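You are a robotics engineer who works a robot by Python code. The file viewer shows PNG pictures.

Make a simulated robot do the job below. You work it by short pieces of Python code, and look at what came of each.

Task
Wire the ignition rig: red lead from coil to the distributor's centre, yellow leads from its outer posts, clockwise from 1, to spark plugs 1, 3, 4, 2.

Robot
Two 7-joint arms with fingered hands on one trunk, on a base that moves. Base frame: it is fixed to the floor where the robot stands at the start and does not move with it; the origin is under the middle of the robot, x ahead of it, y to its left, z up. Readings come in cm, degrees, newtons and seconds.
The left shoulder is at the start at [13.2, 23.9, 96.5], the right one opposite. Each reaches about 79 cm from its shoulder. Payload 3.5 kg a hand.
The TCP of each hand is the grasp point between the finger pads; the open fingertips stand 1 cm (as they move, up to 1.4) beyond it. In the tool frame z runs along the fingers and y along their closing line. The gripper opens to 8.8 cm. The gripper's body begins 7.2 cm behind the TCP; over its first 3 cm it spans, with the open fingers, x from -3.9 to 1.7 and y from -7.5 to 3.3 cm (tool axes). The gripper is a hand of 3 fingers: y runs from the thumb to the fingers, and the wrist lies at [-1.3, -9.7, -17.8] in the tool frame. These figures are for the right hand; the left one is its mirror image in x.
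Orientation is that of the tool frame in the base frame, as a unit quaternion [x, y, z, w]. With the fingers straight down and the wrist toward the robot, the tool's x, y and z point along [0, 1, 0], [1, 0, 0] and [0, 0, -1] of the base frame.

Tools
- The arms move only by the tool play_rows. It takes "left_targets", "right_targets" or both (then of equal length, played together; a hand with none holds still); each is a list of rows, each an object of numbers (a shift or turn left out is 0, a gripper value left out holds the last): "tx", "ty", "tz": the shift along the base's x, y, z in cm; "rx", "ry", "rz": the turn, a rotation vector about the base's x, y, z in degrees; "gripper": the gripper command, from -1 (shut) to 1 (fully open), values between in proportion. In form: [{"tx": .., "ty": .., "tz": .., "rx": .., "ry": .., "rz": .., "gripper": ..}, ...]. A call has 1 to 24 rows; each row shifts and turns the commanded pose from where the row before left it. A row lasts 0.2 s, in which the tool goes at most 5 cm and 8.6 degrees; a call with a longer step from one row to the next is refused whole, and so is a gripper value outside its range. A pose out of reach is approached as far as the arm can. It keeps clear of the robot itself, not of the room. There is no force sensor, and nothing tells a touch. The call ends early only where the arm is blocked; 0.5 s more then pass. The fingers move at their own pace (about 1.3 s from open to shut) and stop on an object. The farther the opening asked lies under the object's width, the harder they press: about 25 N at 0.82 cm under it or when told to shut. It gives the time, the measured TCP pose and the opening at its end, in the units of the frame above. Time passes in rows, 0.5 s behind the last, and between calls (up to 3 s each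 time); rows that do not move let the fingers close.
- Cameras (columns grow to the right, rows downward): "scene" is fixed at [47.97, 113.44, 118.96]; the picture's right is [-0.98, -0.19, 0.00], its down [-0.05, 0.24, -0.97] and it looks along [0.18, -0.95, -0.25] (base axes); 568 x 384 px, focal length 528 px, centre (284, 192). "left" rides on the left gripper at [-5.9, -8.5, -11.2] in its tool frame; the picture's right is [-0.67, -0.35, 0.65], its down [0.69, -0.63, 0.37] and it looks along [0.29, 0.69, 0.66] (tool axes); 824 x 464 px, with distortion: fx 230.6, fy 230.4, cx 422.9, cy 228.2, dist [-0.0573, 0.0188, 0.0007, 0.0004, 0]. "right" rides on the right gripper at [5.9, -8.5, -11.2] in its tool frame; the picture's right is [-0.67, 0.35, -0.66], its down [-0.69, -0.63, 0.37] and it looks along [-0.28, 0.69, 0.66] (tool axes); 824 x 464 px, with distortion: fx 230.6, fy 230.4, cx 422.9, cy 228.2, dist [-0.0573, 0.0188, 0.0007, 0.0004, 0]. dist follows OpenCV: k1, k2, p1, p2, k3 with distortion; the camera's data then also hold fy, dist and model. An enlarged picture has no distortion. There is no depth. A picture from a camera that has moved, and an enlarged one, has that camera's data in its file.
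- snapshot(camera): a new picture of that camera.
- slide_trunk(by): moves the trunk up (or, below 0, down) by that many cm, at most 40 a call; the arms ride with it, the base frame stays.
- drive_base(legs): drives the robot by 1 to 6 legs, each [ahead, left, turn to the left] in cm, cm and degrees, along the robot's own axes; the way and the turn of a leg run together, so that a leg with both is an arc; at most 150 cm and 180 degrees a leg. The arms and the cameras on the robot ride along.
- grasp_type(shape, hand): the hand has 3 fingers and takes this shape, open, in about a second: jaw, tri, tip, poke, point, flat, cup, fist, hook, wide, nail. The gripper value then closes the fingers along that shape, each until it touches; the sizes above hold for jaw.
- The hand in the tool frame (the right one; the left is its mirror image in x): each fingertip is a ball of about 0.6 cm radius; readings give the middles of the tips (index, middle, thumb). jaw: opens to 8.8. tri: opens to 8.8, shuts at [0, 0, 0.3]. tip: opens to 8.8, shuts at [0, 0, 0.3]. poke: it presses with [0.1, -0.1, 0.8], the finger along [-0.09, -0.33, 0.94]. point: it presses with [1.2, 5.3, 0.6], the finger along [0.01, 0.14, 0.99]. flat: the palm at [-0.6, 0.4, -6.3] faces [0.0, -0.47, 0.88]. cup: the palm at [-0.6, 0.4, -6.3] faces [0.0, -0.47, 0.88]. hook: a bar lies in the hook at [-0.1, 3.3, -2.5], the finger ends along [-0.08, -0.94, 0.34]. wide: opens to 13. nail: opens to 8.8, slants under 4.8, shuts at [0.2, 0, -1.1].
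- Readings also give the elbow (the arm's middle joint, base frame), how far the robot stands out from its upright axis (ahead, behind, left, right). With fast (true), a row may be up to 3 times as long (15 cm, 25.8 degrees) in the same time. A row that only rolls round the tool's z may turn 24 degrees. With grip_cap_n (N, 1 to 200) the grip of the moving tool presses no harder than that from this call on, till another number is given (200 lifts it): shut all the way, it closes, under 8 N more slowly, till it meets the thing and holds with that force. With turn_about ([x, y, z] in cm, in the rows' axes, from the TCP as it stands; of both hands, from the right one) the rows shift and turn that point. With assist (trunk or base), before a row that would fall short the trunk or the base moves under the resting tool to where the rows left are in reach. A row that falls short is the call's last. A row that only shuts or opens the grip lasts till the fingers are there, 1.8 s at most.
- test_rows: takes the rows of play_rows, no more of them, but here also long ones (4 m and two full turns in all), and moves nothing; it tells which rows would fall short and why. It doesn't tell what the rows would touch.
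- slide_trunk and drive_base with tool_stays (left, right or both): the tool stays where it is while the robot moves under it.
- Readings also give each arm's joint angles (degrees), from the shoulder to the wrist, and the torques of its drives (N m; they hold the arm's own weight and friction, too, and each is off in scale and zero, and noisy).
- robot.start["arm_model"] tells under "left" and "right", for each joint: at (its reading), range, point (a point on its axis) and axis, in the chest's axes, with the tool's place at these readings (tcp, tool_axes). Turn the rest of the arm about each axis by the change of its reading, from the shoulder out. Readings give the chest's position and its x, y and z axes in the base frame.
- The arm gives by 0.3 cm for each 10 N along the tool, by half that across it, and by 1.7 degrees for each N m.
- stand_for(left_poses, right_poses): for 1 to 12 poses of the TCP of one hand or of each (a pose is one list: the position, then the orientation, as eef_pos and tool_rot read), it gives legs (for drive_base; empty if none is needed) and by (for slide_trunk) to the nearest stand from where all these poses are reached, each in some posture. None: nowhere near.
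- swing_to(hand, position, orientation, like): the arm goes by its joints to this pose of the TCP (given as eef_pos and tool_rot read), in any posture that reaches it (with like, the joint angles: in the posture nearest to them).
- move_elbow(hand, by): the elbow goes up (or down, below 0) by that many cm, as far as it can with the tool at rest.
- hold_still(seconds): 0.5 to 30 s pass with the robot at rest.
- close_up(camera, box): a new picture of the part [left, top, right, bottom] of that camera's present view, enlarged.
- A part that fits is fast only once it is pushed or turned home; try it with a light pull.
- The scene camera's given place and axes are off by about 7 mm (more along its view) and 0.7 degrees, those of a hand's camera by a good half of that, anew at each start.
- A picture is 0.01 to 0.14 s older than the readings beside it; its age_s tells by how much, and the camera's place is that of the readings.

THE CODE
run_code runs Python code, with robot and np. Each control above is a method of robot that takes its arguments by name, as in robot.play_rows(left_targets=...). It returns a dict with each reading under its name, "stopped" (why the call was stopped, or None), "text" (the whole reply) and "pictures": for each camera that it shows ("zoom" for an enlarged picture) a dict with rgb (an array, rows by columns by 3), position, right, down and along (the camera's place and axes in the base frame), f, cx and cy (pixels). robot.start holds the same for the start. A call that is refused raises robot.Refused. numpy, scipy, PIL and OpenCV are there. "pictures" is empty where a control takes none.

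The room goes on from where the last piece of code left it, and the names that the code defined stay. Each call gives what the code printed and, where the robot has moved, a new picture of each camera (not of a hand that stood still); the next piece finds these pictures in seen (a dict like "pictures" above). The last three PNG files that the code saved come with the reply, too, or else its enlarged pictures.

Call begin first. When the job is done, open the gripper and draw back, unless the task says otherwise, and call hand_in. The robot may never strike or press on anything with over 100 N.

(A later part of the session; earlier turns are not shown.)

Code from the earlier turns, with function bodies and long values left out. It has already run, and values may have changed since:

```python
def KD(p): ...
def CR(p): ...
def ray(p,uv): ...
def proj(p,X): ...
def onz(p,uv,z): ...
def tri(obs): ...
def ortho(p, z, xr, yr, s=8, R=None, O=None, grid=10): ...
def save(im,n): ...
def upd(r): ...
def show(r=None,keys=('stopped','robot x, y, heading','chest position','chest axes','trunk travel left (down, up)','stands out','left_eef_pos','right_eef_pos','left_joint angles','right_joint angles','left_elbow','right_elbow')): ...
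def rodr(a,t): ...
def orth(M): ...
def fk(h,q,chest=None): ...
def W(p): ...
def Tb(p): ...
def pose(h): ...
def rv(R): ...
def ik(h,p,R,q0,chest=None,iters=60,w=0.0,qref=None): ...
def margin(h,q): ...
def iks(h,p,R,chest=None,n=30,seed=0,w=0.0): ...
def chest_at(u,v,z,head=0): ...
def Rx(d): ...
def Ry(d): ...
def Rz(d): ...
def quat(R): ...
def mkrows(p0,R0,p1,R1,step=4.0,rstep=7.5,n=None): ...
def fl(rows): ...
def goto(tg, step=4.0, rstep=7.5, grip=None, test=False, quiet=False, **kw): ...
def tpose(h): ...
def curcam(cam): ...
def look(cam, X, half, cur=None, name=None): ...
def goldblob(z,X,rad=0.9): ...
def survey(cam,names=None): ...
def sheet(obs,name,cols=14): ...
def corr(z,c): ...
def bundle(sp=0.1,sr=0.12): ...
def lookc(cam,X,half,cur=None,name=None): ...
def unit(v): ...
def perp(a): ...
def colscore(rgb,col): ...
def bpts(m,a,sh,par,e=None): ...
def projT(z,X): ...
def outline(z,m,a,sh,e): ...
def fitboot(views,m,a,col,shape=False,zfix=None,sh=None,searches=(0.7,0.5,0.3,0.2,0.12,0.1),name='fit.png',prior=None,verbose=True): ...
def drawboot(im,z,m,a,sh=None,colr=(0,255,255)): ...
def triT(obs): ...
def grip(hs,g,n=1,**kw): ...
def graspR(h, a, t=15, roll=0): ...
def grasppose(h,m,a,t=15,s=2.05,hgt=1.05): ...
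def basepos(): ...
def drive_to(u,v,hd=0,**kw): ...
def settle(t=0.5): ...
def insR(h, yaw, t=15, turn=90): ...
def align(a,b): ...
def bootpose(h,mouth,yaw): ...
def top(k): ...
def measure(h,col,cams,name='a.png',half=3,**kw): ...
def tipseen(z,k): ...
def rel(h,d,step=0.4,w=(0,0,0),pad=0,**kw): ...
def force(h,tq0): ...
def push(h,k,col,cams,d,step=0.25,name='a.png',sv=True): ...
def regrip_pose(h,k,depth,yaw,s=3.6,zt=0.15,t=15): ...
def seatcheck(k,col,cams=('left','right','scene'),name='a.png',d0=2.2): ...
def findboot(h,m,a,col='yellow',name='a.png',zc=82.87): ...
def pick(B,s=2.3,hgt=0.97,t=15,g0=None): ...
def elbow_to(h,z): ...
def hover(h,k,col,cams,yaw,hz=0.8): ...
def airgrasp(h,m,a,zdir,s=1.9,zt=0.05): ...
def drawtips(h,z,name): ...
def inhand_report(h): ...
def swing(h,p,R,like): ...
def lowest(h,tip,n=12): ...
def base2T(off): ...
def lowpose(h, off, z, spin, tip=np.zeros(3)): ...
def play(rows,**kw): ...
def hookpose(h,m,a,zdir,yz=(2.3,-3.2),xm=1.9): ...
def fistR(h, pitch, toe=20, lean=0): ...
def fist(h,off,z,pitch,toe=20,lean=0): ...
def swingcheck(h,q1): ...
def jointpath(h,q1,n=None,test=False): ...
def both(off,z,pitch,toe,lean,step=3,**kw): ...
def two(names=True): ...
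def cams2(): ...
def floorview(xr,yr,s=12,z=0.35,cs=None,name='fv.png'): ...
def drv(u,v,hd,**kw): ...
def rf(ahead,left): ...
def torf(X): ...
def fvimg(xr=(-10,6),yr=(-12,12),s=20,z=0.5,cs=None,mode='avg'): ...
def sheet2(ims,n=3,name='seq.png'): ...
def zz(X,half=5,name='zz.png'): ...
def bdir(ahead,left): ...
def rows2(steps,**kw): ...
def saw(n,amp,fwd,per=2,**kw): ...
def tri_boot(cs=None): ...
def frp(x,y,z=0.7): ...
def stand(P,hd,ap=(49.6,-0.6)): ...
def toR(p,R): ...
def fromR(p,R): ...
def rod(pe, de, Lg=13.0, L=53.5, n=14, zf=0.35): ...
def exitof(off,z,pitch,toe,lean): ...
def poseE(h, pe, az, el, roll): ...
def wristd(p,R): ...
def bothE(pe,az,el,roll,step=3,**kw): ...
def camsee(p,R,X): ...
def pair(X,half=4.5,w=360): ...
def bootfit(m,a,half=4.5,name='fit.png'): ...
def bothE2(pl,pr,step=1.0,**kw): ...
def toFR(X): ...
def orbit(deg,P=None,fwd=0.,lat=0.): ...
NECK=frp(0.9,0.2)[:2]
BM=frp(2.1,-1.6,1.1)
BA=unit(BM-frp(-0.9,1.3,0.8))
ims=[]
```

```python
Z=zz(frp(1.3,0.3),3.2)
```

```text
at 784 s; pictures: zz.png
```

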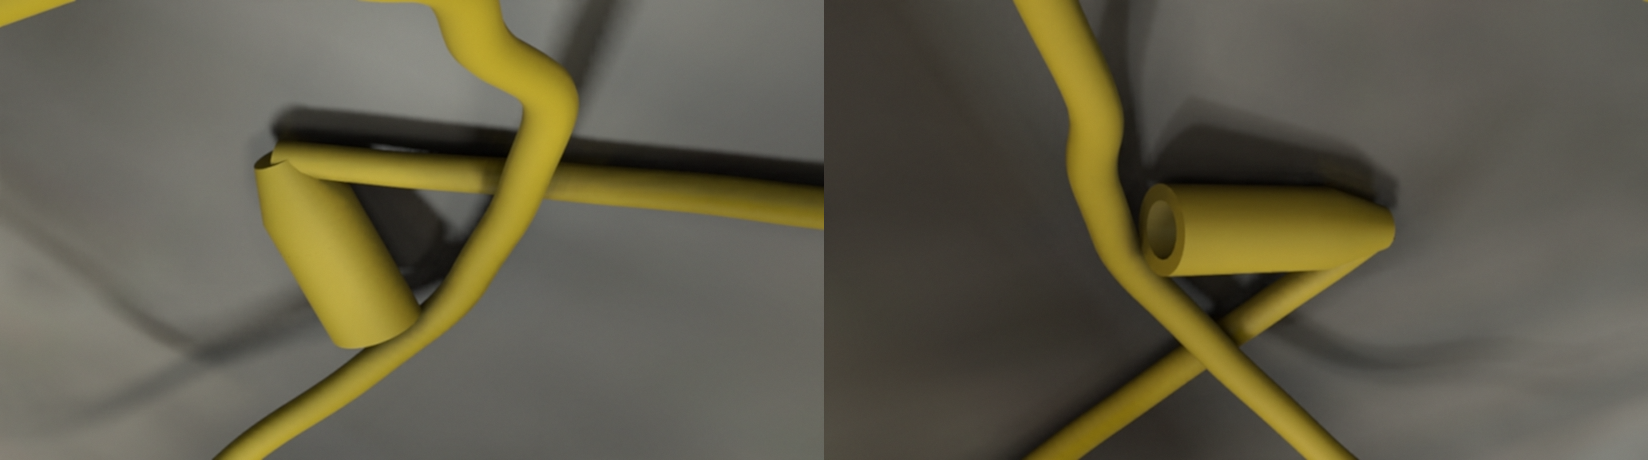

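```python
mo=triT([(Z[0],(376,328)),(Z[1],(338,230))]); nk=triT([(Z[0],(279,158)),(Z[1],(565,229))]); ap=triT([(Z[0],(455,302)),(Z[1],(298,268))])
for n,x in [('mouth',mo),('neck',nk),('apex',ap)]: print(n,toFR(x[0]),x[1])
BM,BA=fitboot(Z,mo[0],unit(mo[0]-nk[0]),'y',searches=(0.2,0.15,0.12,0.1))
print(toFR(BM),toFR(BM-4.23*BA),np.degrees(np.arcsin(BA[2])))
```

```text
mouth [ 2.12 -1.22  1.59] [0.17 0.17]
neck [-1.18  1.37  0.78] [0.22 0.22]
apex [ 3.09 -0.18  1.07] [0.09 0.09]
mouth [ 12.47 -51.01   1.42] axis [0.823, -0.533, 0.196] n [47, 60] med 0.012 sd [0.006, 0.005, 0.007, 0.004, 0.004] 
[ 2.   -1.08  1.42] [-1.27  1.47  0.6 ] 11.29677935445581
at 784 s; pictures: fit.png
```

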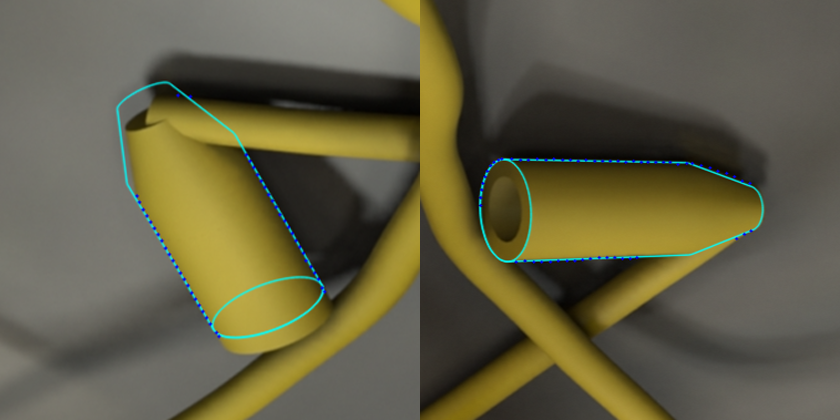

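```python
ims=[]
r=bothE2(([34,13.5,16.7],58,-50,14),([34,13.5,16.3],57,-45,14),rstep=3,quiet=True); settle(0.5); ims.append(pair(frp(1.3,0.3),3.6,400))
r=bothE2(([34.3,13.5,16.8],58,-50,14),([34.3,13.5,16.3],58,-47.5,14),rstep=3,quiet=True); settle(0.5); ims.append(pair(frp(1.3,0.3),3.6,400))
sheet2(ims,2)
Z=zz(frp(1.3,0.3),3.2)
```

```text
at 786 s; pictures: scene, right, left, seq.png, zz.png
```

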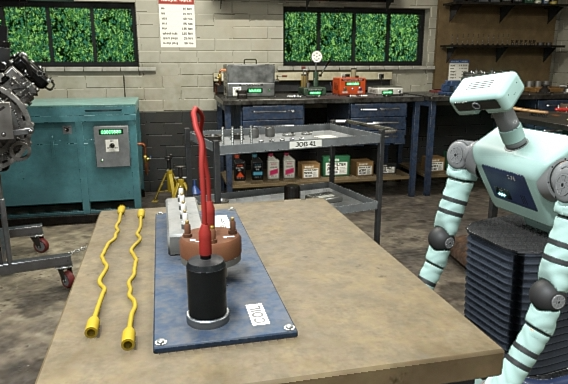

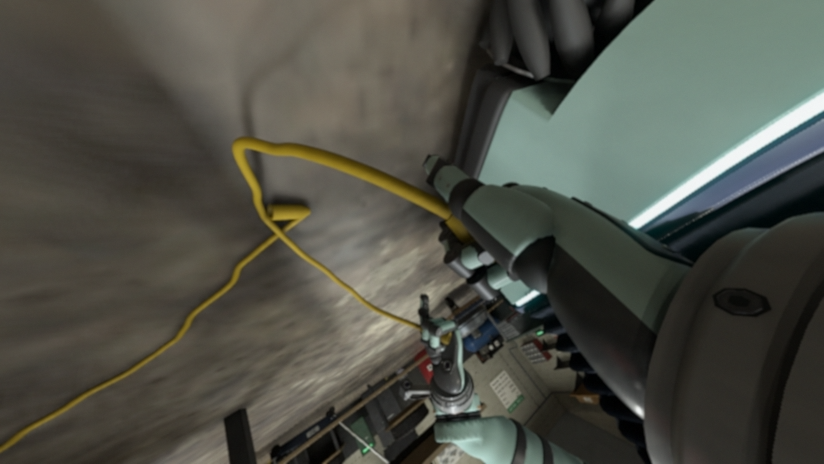

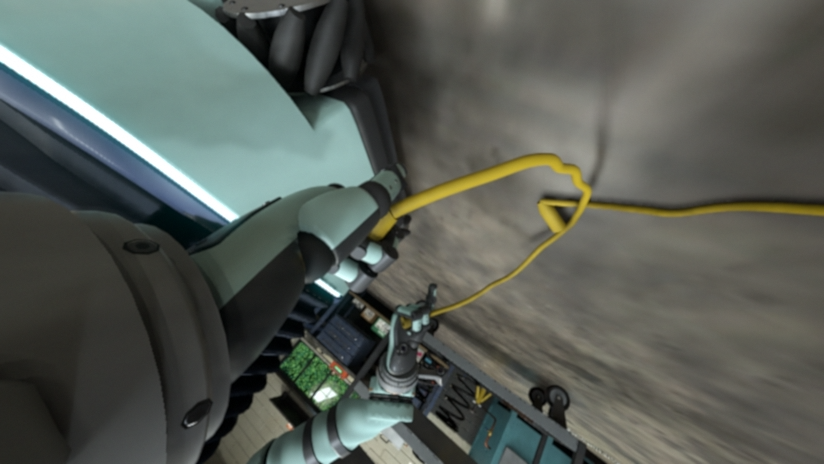

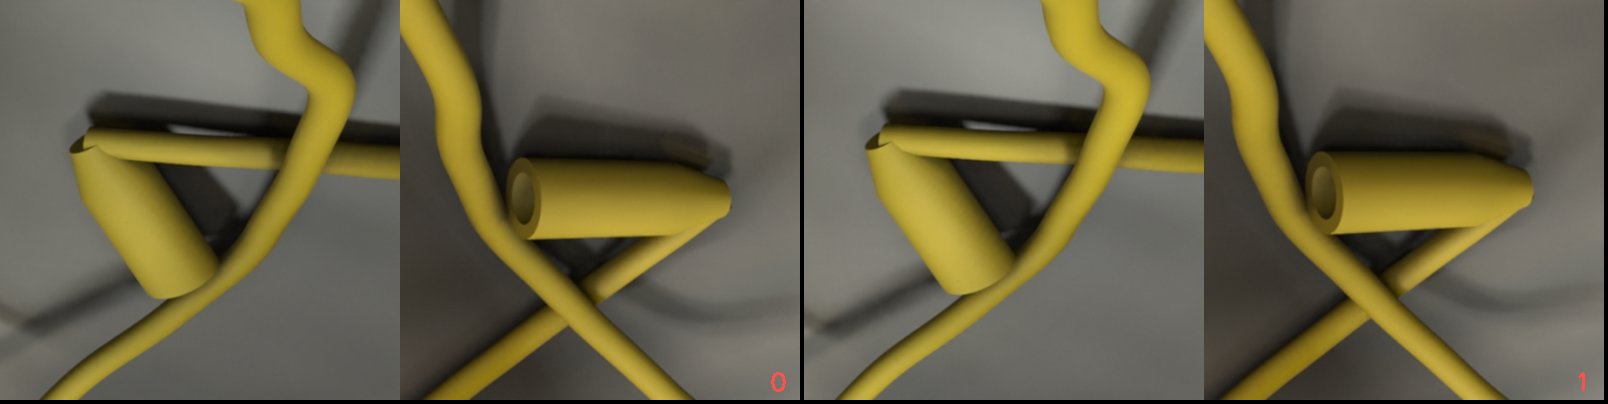

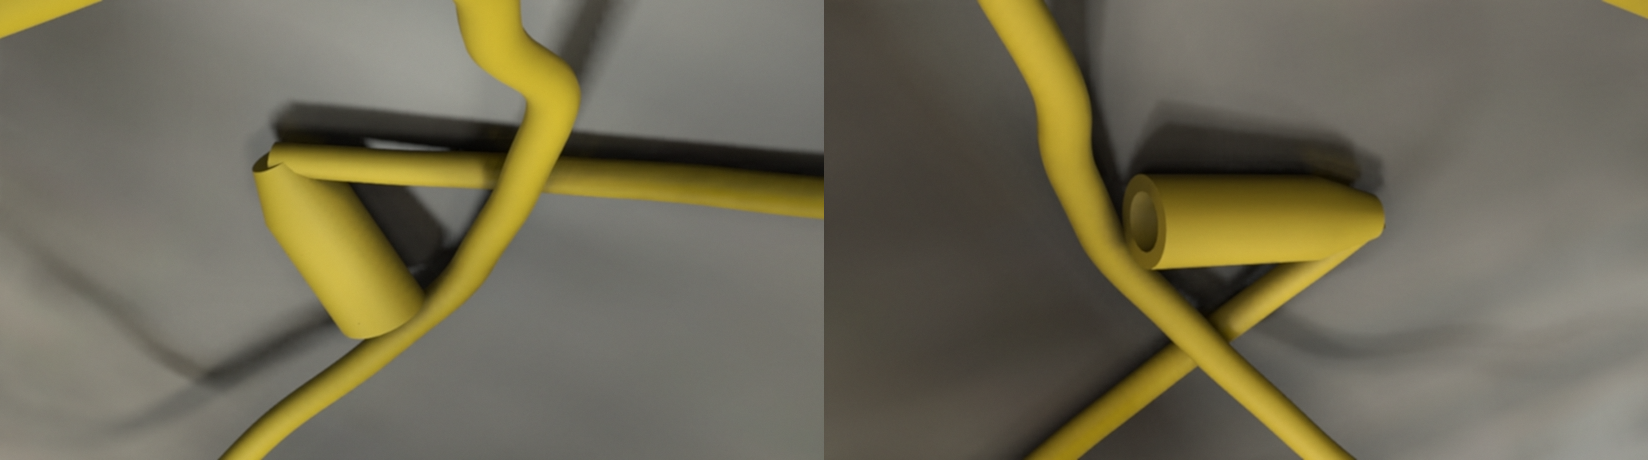

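```python
mo=triT([(Z[0],(385,316)),(Z[1],(320,221))]); nk=triT([(Z[0],(277,161)),(Z[1],(553,217))]); ap=triT([(Z[0],(450,298)),(Z[1],(280,255))])
for n,x in [('mouth',mo),('neck',nk),('apex',ap)]: print(n,toFR(x[0]),x[1])
BM,BA=fitboot(Z,mo[0],unit(mo[0]-nk[0]),'y',searches=(0.2,0.15,0.12,0.1))
print(toFR(BM),toFR(BM-4.23*BA),np.degrees(np.arcsin(BA[2])))
save(fvimg((-4,10),(-14,14),s=25,z=0.7),'fv.png')
```

```text
mouth [ 2.25 -1.36  1.15] [0.09 0.09]
neck [-1.11  1.24  0.72] [0.11 0.11]
apex [ 3.14 -0.54  0.74] [0.01 0.01]
mouth [ 12.67 -51.21   1.11] axis [0.836, -0.538, 0.111] n [58, 56] med 0.010 sd [0.006, 0.005, 0.006, 0.003, 0.003] 
[ 2.19 -1.29  1.11] [-1.14  1.28  0.64] 6.345457095263585
at 786 s; pictures: fit.png, fv.png
```

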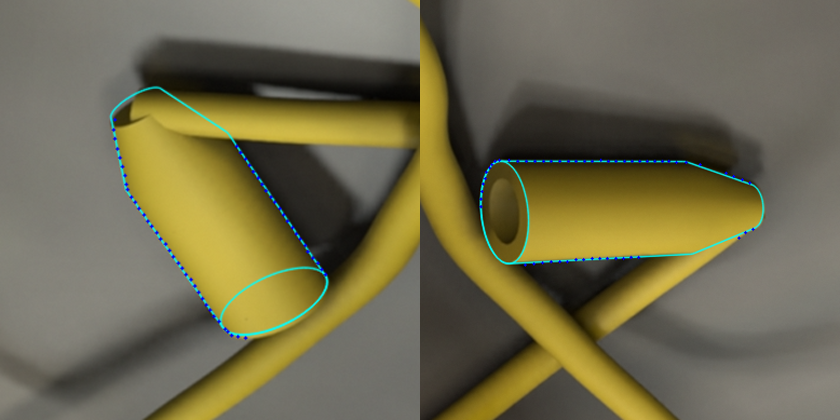

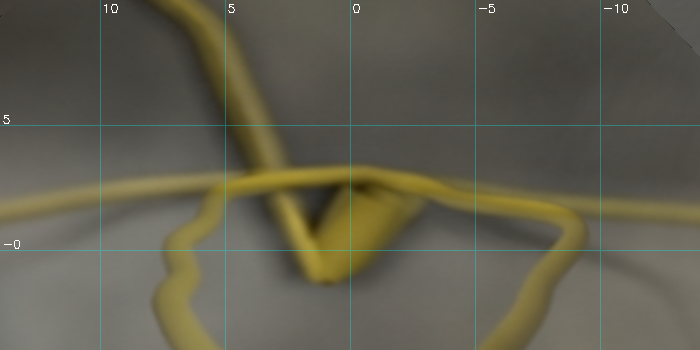

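```python
def tilt(name='fit.png'):
    global BM,BA
    c=BM-2*BA; Z=[lookc(k,c,4.0) for k in ['left','right']]
    BM,BA=fitboot(Z,BM,BA,'y',searches=(0.3,0.2,0.15,0.12,0.1),name=name,verbose=False)
    print('mouth',toFR(BM),'neck',toFR(BM-4.23*BA),'tilt %.1f'%np.degrees(np.arcsin(BA[2])))
ims=[]
for leg in [[1.0,0,0],[1.0,0,0]]:
    upd(robot.drive_base(legs=[leg])); print(np.round(torf(NECK),1)); tilt(); ims.append(pair(frp(1.3,0.3),3.6,400))
sheet2(ims,2)
```

```text
[41.5 -0.2]
mouth [ 2.23 -1.36  1.19] neck [-1.12  1.19  0.75] tilt 5.9
[40.7  0.2]
mouth [ 2.27 -1.43  0.86] neck [-1.06  1.18  0.85] tilt 0.2
at 788 s; pictures: scene, right, left, fit.png, seq.png
```

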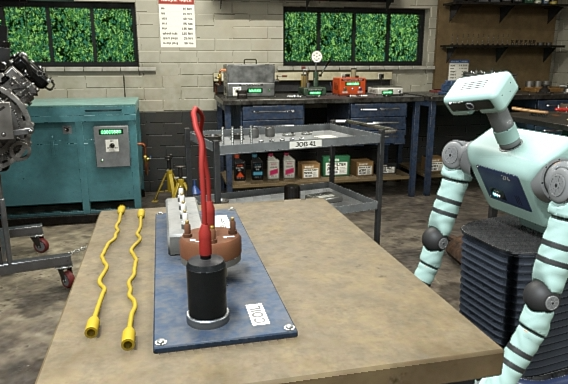

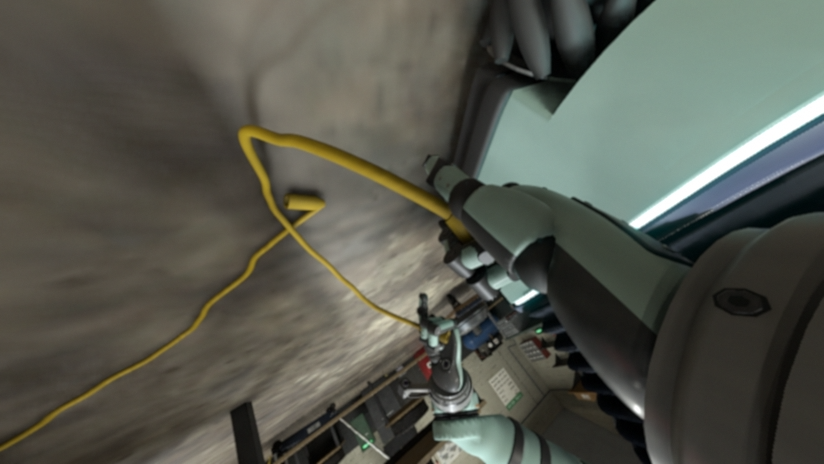

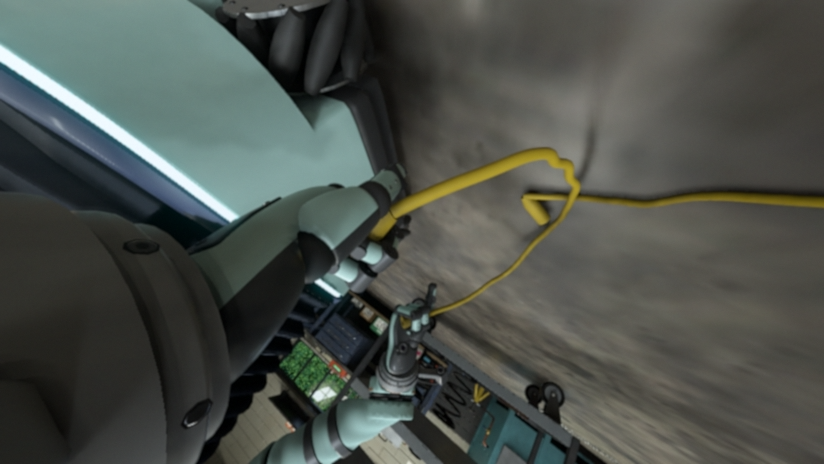

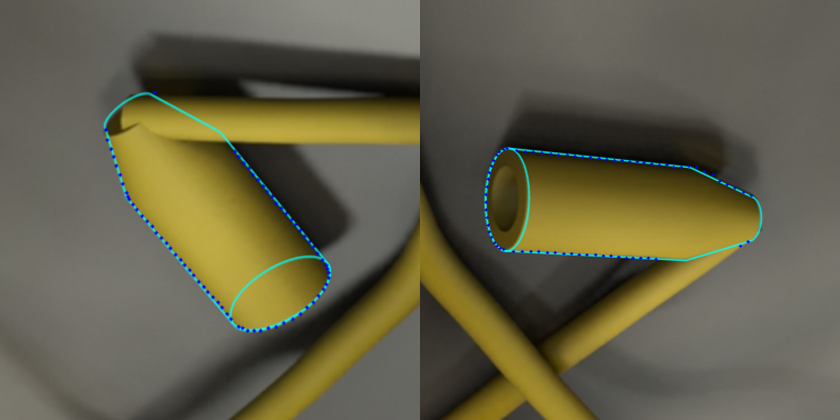

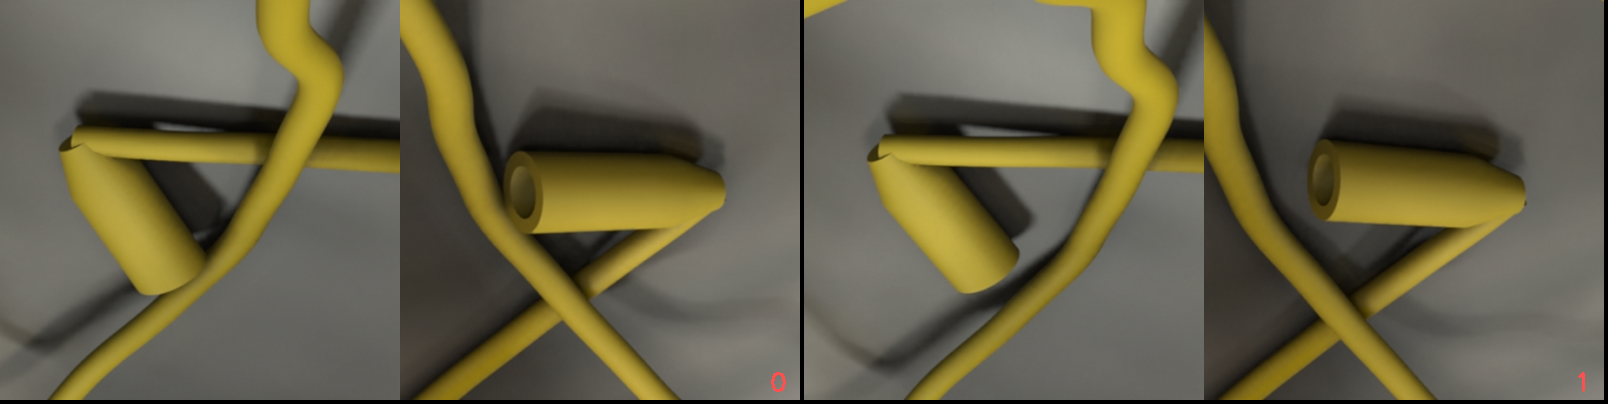

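```python
res=[]
for x in [30,33]:
  for y in [12.5,14]:
    for az in [65,80]:
      for el in [-40,-52,-64]:
        best=None
        for roll in range(-10,51,5):
            for z in np.arange(9,26,0.25):
                if wristd(*poseE('right',[x,-y,z],az,el,roll))<58.7:
                    if best is None or z<best[0]: best=(z,roll)
                    break
        p,R=poseE('right',[x,-y,best[0]],az,el,best[1])
        P,F=rod(np.array([x,-y,best[0]]),R[:,0],20,58.5,n=10)
        res.append((round(F,1),x,y,az,el,best,np.round(P[-1],1),np.round(P[-3:-1,2],2),np.round(p,1)))
res.sort(key=lambda t:-t[0])
for r_ in res[:14]:
    t=robot.test_rows if False else None
    print(r_)
for r_ in res[:10:3]:
    r=bothE([r_[1],r_[2],r_[5][0]],r_[3],r_[4],r_[5][1],test=True,quiet=True)
```

```text
(np.float64(98.9), 30, 14, 80, -52, (np.float64(15.5), 10), array([39.2, -0. ,  0.1]), array([0.36, 0.13]), array([ 34.2, -10. ,  16.4]))
(np.float64(97.1), 30, 12.5, 80, -52, (np.float64(15.5), 10), array([40.8,  0. ,  0.1]), array([0.41, 0.14]), array([34.2, -8.5, 16.4]))
(np.float64(96.3), 30, 12.5, 80, -64, (np.float64(18.0), 10), array([38.5,  0.1,  0. ]), array([0.64, 0.17]), array([34.3, -8.8, 19.6]))
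(np.float64(95.9), 33, 14, 80, -52, (np.float64(16.0), 15), array([41.5, -0. ,  0.1]), array([0.41, 0.14]), array([ 37.4, -10.3,  17.2]))
(np.float64(95.8), 30, 14, 80, -40, (np.float64(13.5), 5), array([40.6, -0.1,  0.1]), array([0.29, 0.15]), array([34. , -9.7, 13.4]))
(np.float64(95.6), 30, 14, 80, -64, (np.float64(18.0), 15), array([36.5,  0.1,  0.1]), array([0.6 , 0.17]), array([ 34.5, -10.6,  19.8]))
(np.float64(94.9), 33, 12.5, 80, -52, (np.float64(16.0), 15), array([43.2,  0. ,  0.1]), array([0.46, 0.15]), array([37.4, -8.8, 17.2]))
(np.float64(93.6), 33, 12.5, 80, -64, (np.float64(18.5), 15), array([40.6,  0.1,  0. ]), array([0.7 , 0.19]), array([37.5, -9.1, 20.3]))
(np.float64(92.5), 33, 14, 80, -40, (np.float64(14.0), 10), array([43. , -0.1,  0.1]), array([0.32, 0.15]), array([37.2, -9.9, 14.2]))
(np.float64(92.4), 30, 12.5, 80, -40, (np.float64(13.5), 10), array([42. , -0.1,  0.1]), array([0.32, 0.15]), array([34.2, -8.4, 13.7]))
(np.float64(90.4), 33, 14, 80, -64, (np.float64(18.5), 20), array([38.3,  0.1,  0.1]), array([0.67, 0.19]), array([ 37.6, -11. ,  20.4]))
(np.float64(89.8), 33, 12.5, 80, -40, (np.float64(14.0), 15), array([44.5, -0.1,  0.1]), array([0.35, 0.15]), array([37.4, -8.6, 14.6]))
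(np.float64(75.8), 30, 12.5, 65, -64, (np.float64(18.5), 20), array([38.9,  0.1,  0.1]), array([0.83, 0.25]), array([33.7, -8.4, 20.4]))
(np.float64(73.7), 30, 12.5, 65, -52, (np.float64(16.0), 15), array([41.6,  0. ,  0.1]), array([0.62, 0.22]), array([33.3, -7.8, 17.2]))
every row is in reach
left fingertips at the last pose, as now bent (base frame): [[14.2, -34.2, 18.3], [14.2, -35.1, 19.6], [13.2, -36.8, 13.2]]
right fingertips at the last pose, as now bent (base frame): [[27.6, -58.9, 18.4], [26.9, -58.5, 19.7], [25.4, -58.5, 12.7]]
every row is in reach
left fingertips at the last pose, as now bent (base frame): [[16.7, -32.8, 18.9], [16.7, -33.7, 20.1], [16.2, -35.3, 13.7]]
right fingertips at the last pose, as now bent (base frame): [[30.1, -57.6, 18.9], [29.4, -57.2, 20.2], [28.3, -56.9, 13.2]]
every row is in reach
left fingertips at the last pose, as now bent (base frame): [[17.4, -34.1, 18.9], [17.4, -35.0, 20.1], [16.8, -36.7, 13.7]]
right fingertips at the last pose, as now bent (base frame): [[29.4, -56.3, 18.9], [28.7, -55.9, 20.2], [27.6, -55.6, 13.2]]
every row is in reach
left fingertips at the last pose, as now bent (base frame): [[15.1, -36.1, 16.3], [15.1, -37.2, 17.4], [13.8, -37.6, 10.8]]
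right fingertips at the last pose, as now bent (base frame): [[26.5, -57.1, 16.3], [25.7, -56.5, 17.5], [25.1, -57.7, 10.4]]
at 788 s; pictures: scene
```

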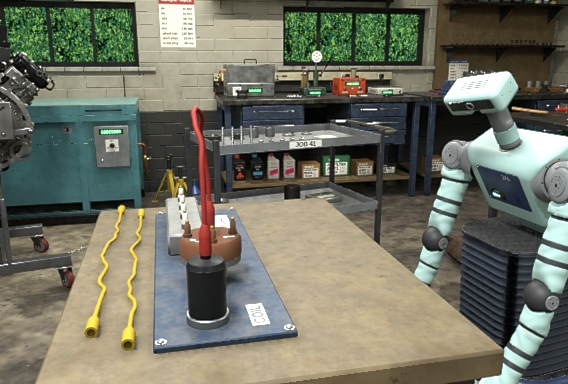

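```python
ims=[]
for pe,az,el in [([33.8,13,16.4],69,-50),([33.3,12.5,16.2],80,-52)]:
    r=bothE(pe,az,el,15,step=0.8,rstep=3,quiet=True); settle(0.5); tilt()
    ims.append(pair(frp(1.6,0.3),3.8,400))
sheet2(ims,2)
```

```text
mouth [ 2.27 -1.38  0.86] neck [-1.06  1.23  0.84] tilt 0.3
mouth [ 2.27 -1.34  0.99] neck [-1.1   1.23  1.  ] tilt -0.2
at 792 s; pictures: scene, right, left, fit.png, seq.png
```

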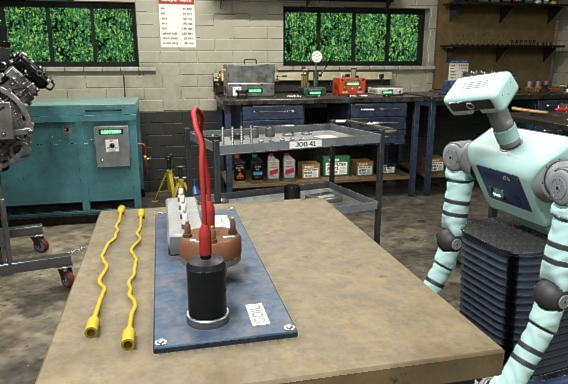

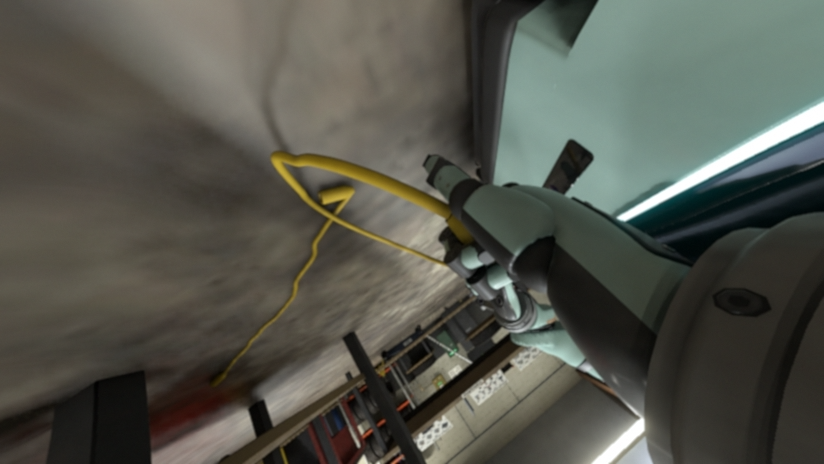

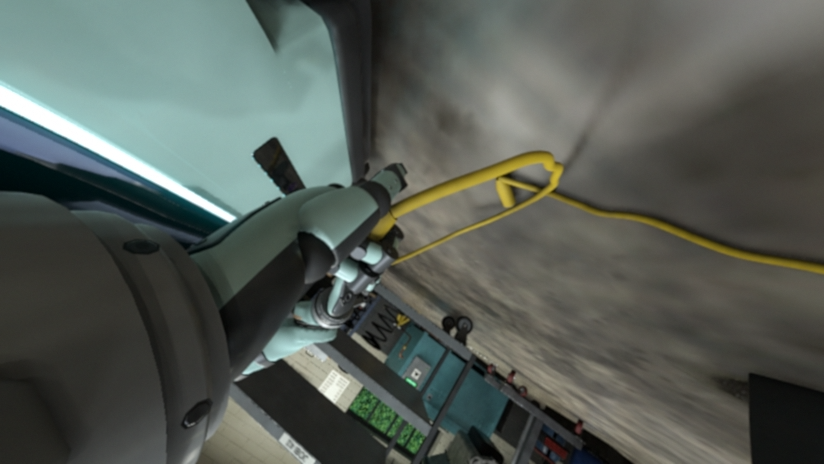

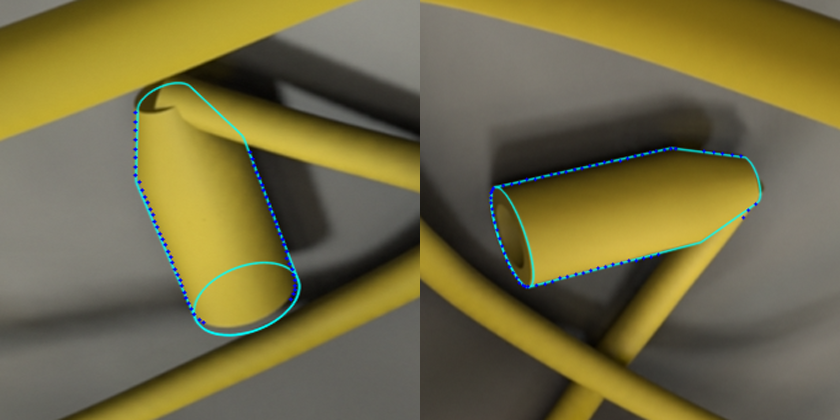

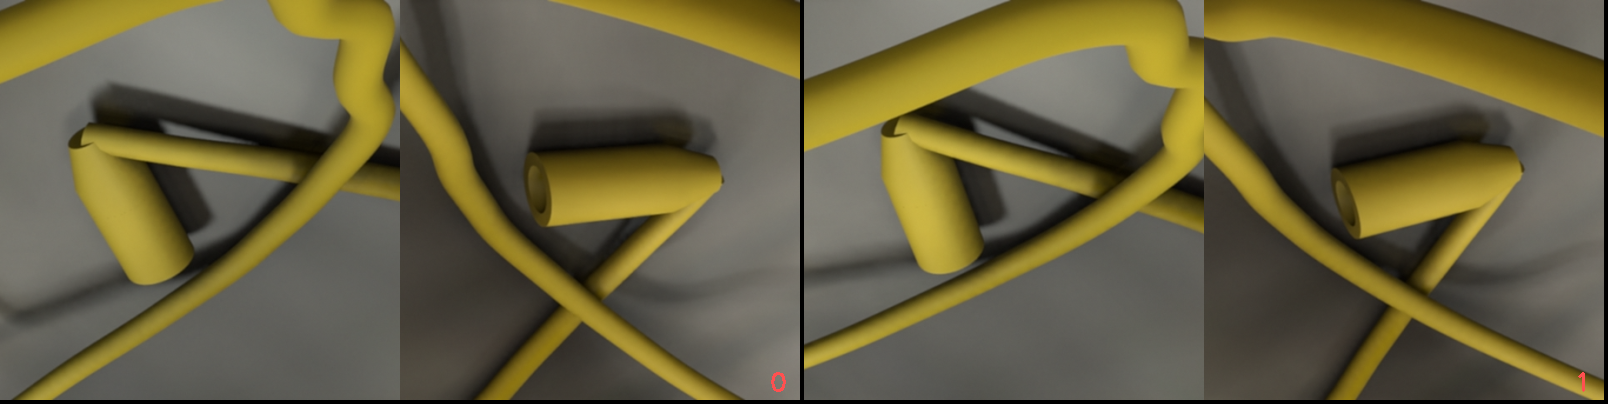

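```python
ims=[]
for i in range(4):
    rows2([[-0.35,0],[-0.35,0],[0,0]]); tilt(); ims.append(pair(frp(1.6,0.3),3.6,400))
sheet2(ims,2)
```

```text
mouth [ 2.25 -1.45  0.95] neck [-1.09  1.14  0.94] tilt 0.2
mouth [ 2.08 -1.38  0.85] neck [-1.16  1.35  0.8 ] tilt 0.6
mouth [ 1.6  -1.67  0.77] neck [-1.25  1.45  0.74] tilt 0.4
mouth [ 1.24 -2.26  1.37] neck [-1.08  1.16  0.44] tilt 12.7
at 795 s; pictures: scene, right, left, fit.png, seq.png
```

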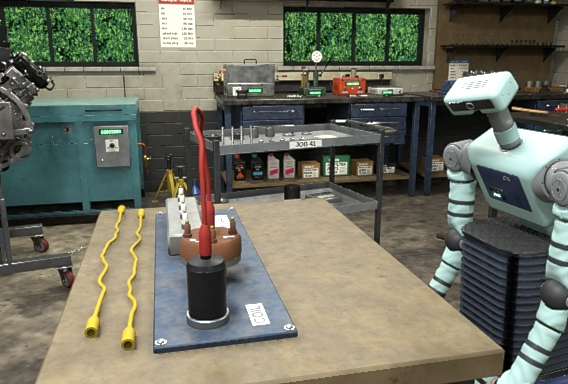

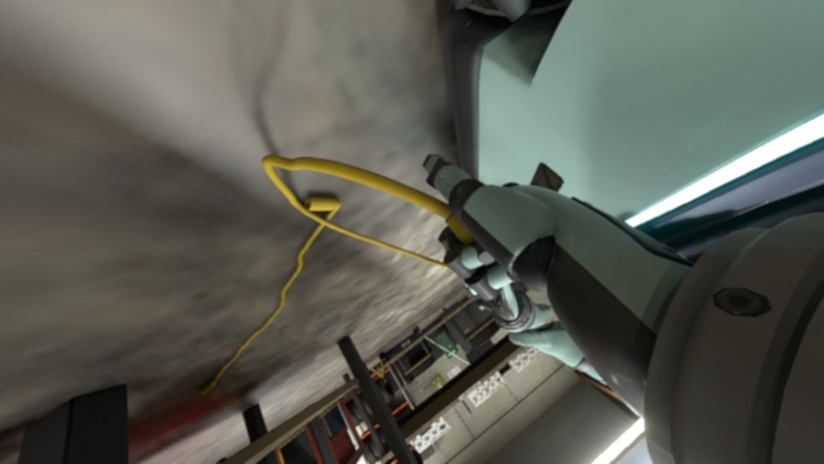

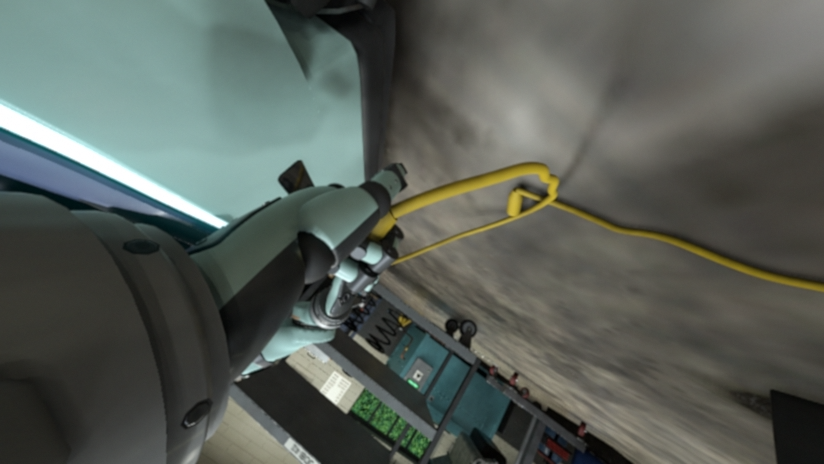

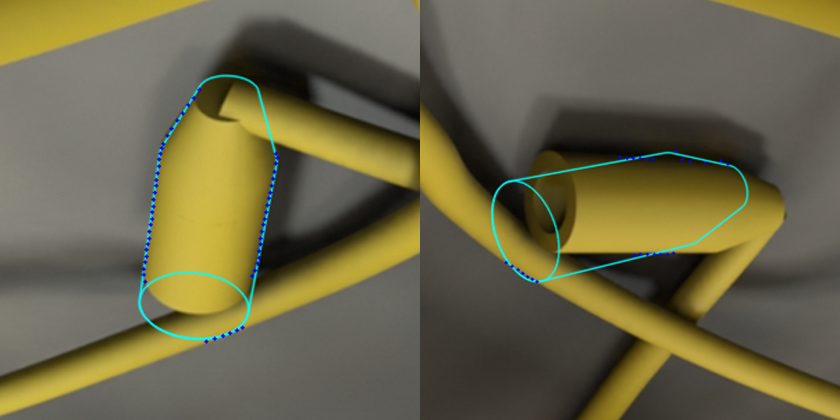

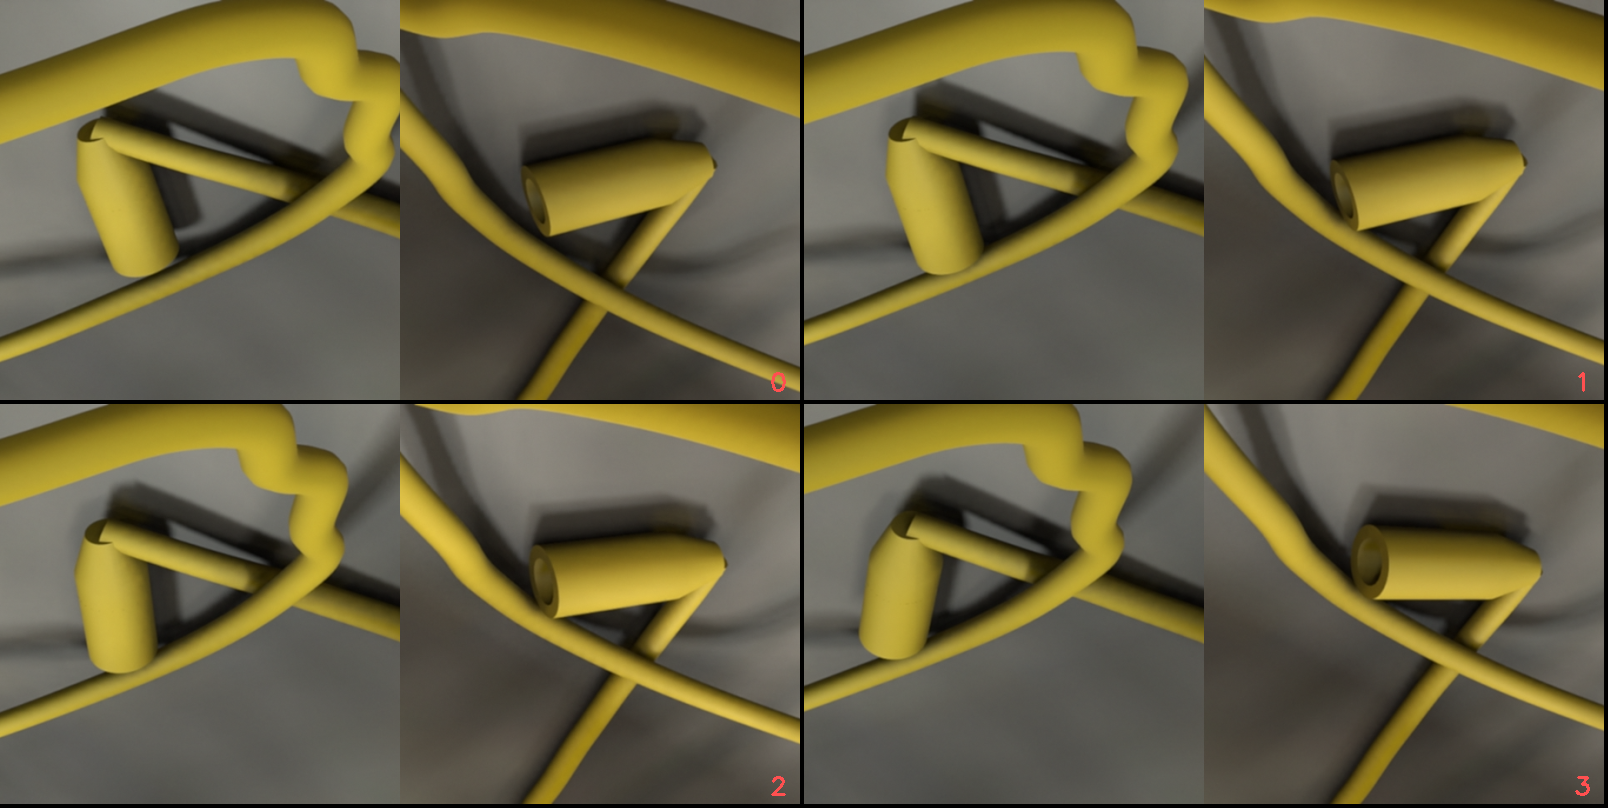

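```python
BM=frp(0.85,-2.05,0.9); BA=unit(BM-frp(-1.25,1.55,0.8))
tilt('fit0.png')
ims=[]
for i in range(3):
    rows2([[0.3,0],[0.3,0],[0,0]]); tilt(); ims.append(pair(frp(0.8,0.3),3.6,400))
sheet2(ims,2)
```

```text
mouth [ 0.84 -1.86  0.87] neck [-1.3   1.79  0.92] tilt -0.6
mouth [ 0.72 -1.87  0.8 ] neck [-1.44  1.77  0.83] tilt -0.4
mouth [ 0.72 -2.1   0.95] neck [-1.28  1.62  0.95] tilt -0.0
mouth [ 0.8  -1.96  1.57] neck [-1.17  1.52  0.21] tilt 18.7
at 798 s; pictures: scene, right, left, fit0.png, fit.png, seq.png
```

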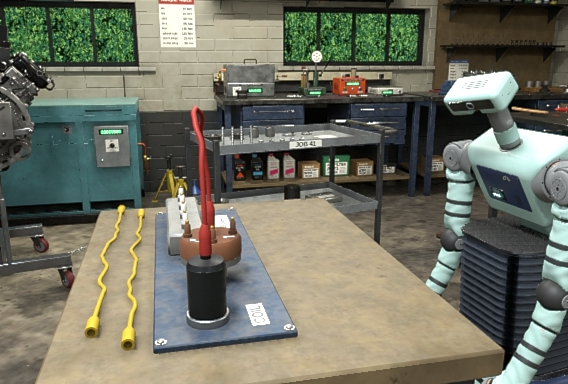

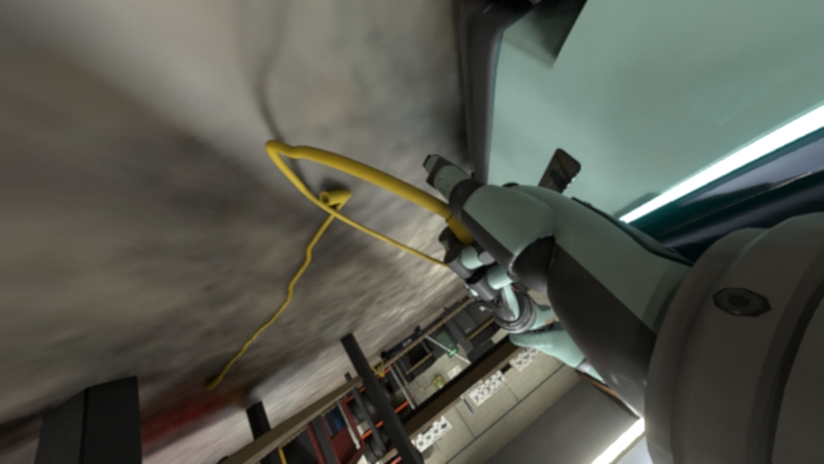

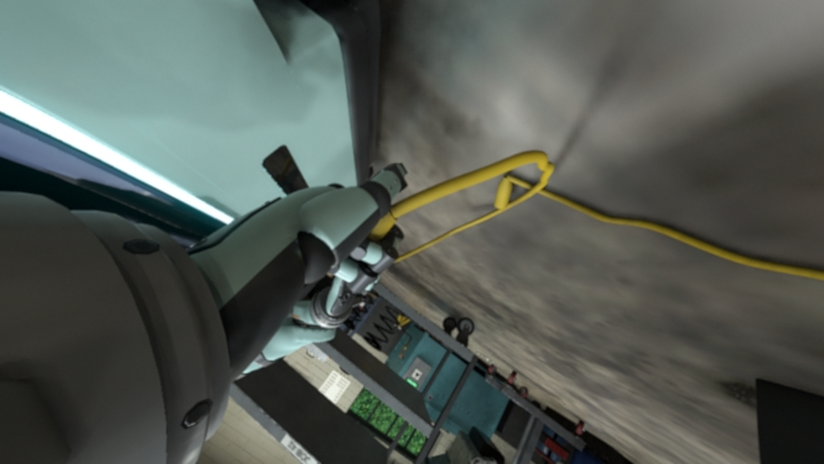

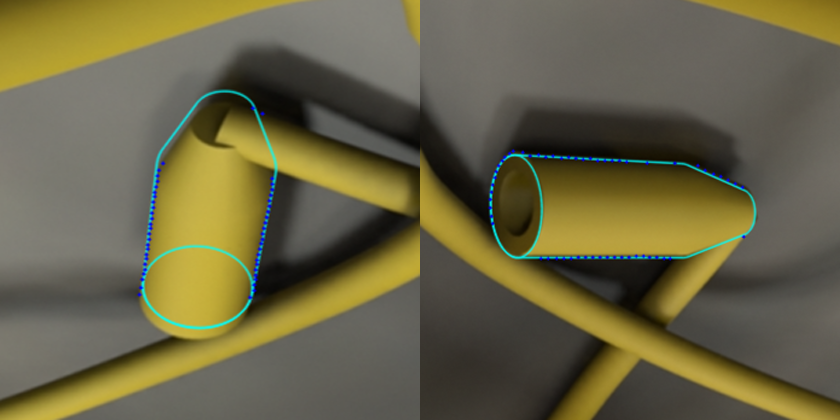

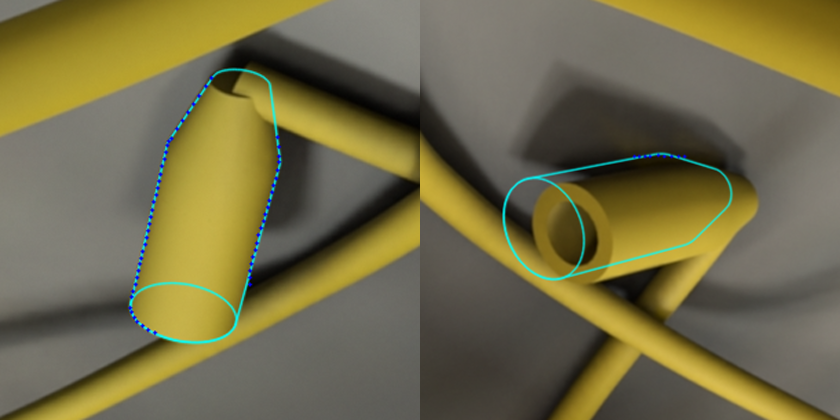

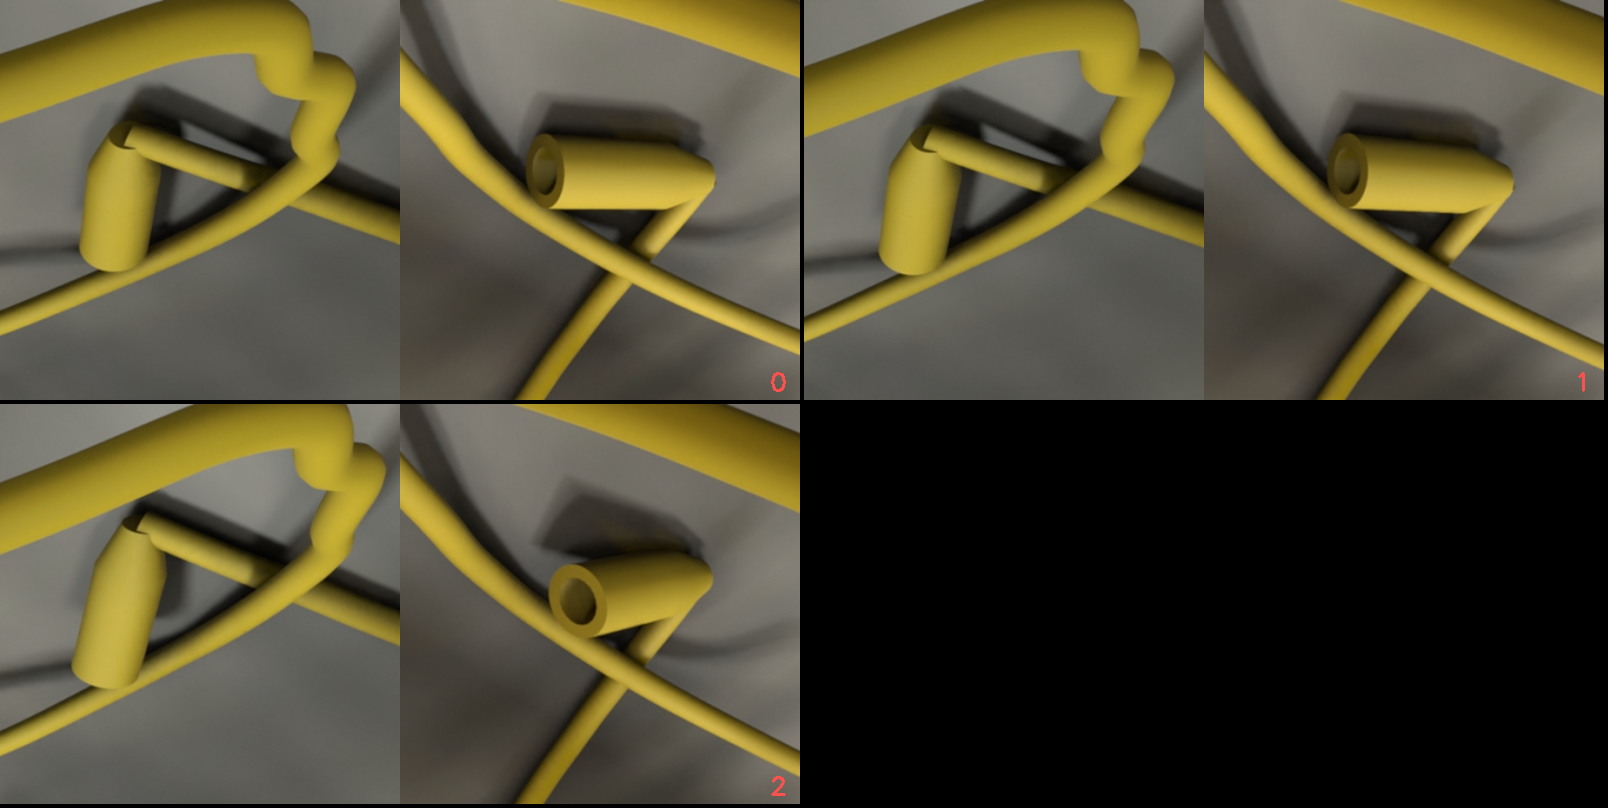

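```python
Z=zz(frp(0.6,-0.6),3.2)
```

```text
at 798 s; pictures: zz.png
```

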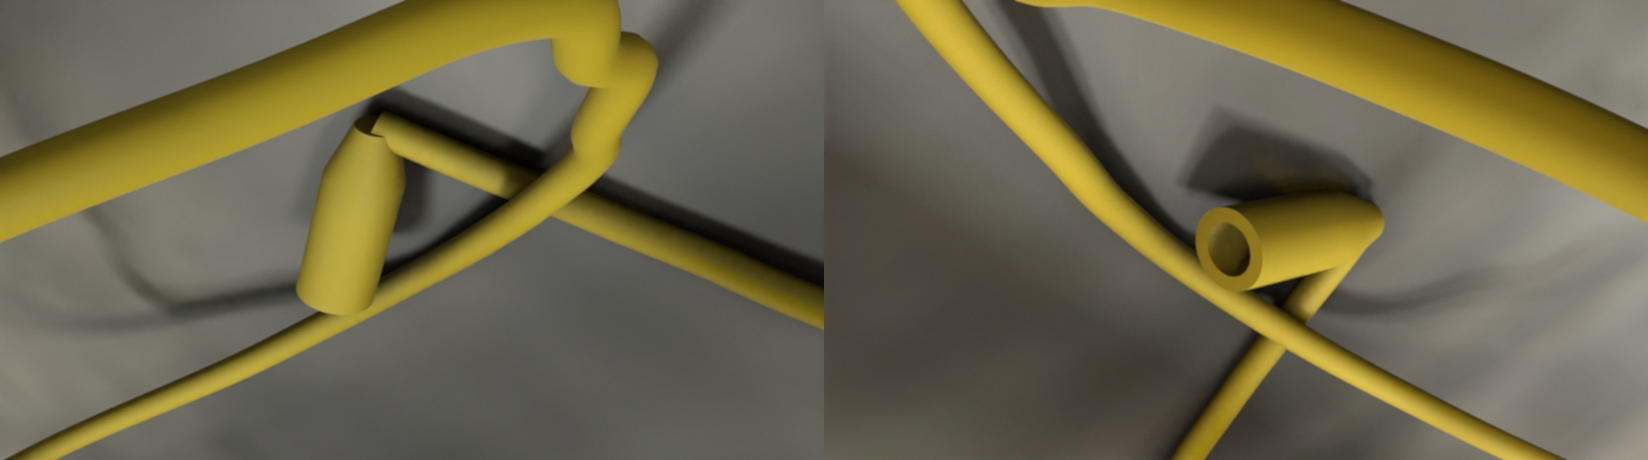

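```python
mo=triT([(Z[0],(336,293)),(Z[1],(405,249))]); nk=triT([(Z[0],(374,124)),(Z[1],(546,222))])
for n,x in [('mouth',mo),('neck',nk)]: print(n,toFR(x[0]),x[1])
BM,BA=fitboot(Z,mo[0],unit(mo[0]-nk[0]),'y',searches=(0.2,0.15,0.12,0.1))
print(toFR(BM),toFR(BM-4.23*BA),np.degrees(np.arcsin(BA[2])))
# loop centre line: intersect rays of the left picture with the curve in the right picture
cr=np.array([(85,0),(180,110),(275,198),(370,272),(460,333),(560,388),(680,450)],float)
from scipy.interpolate import interp1d
fr_=interp1d(cr[:,0],cr[:,1],kind='quadratic',fill_value='extrapolate')
for uvl in [(560,190),(500,226),(440,262),(380,295),(330,321),(260,353),(190,384)]:
    zs_=np.arange(-1,4,0.02); es=[]
    for z in zs_:
        q=np.ravel(projT(Z[1],Tb(onz(Z[0],uvl,z)))); es.append(abs(q[1]-fr_(q[0])))
    i=int(np.argmin(es)); print(uvl,toFR(Tb(onz(Z[0],uvl,zs_[i]))),round(es[i],1),round(es[i+10],1))
print([toFR(Tb(z['position'])) for z in Z])
```

```text
mouth [ 0.63 -1.64  1.76] [0.11 0.11]
neck [-1.38  1.88  0.53] [0.05 0.05]
mouth [ 11.28 -51.78   1.69] axis [0.538, -0.798, 0.271] n [61, 35] med 0.016 sd [0.01, 0.01, 0.009, 0.003, 0.005] 
[ 0.75 -1.74  1.69] [-1.23  1.82  0.55] 15.694837788182637
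(560, 190) [2.17 3.24 0.3 ] 4.1 4.2
(500, 226) [1.85 2.27 1.02] 3.1 3.2
(440, 262) [1.51 1.24 1.76] 1.9 2.1
(380, 295) [0.84 1.14 3.24] 0.0 1.3
(330, 321) [ 1.29 -2.92  1.58] 0.1 1.9
(260, 353) [ 0.93 -5.76  1.62] 0.0 4.8
(190, 384) [ 0.33 -8.26  2.14] 0.3 9.5
[array([-5.37, 23.62, 20.46]), array([ -6.4 , -23.02,  20.53])]
at 798 s; pictures: fit.png
```

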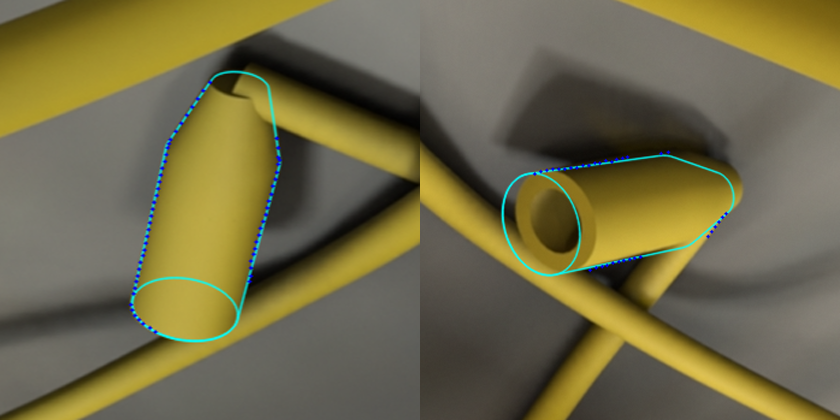

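```python
ims=[]
for i in range(2):
    rows2([[0.05,-0.75],[0.05,-0.75],[0,0]]); ims.append(pair(frp(0.6,-0.4),3.3,400))
sheet2(ims,2)
```

```text
at 800 s; pictures: scene, right, left, seq.png
```

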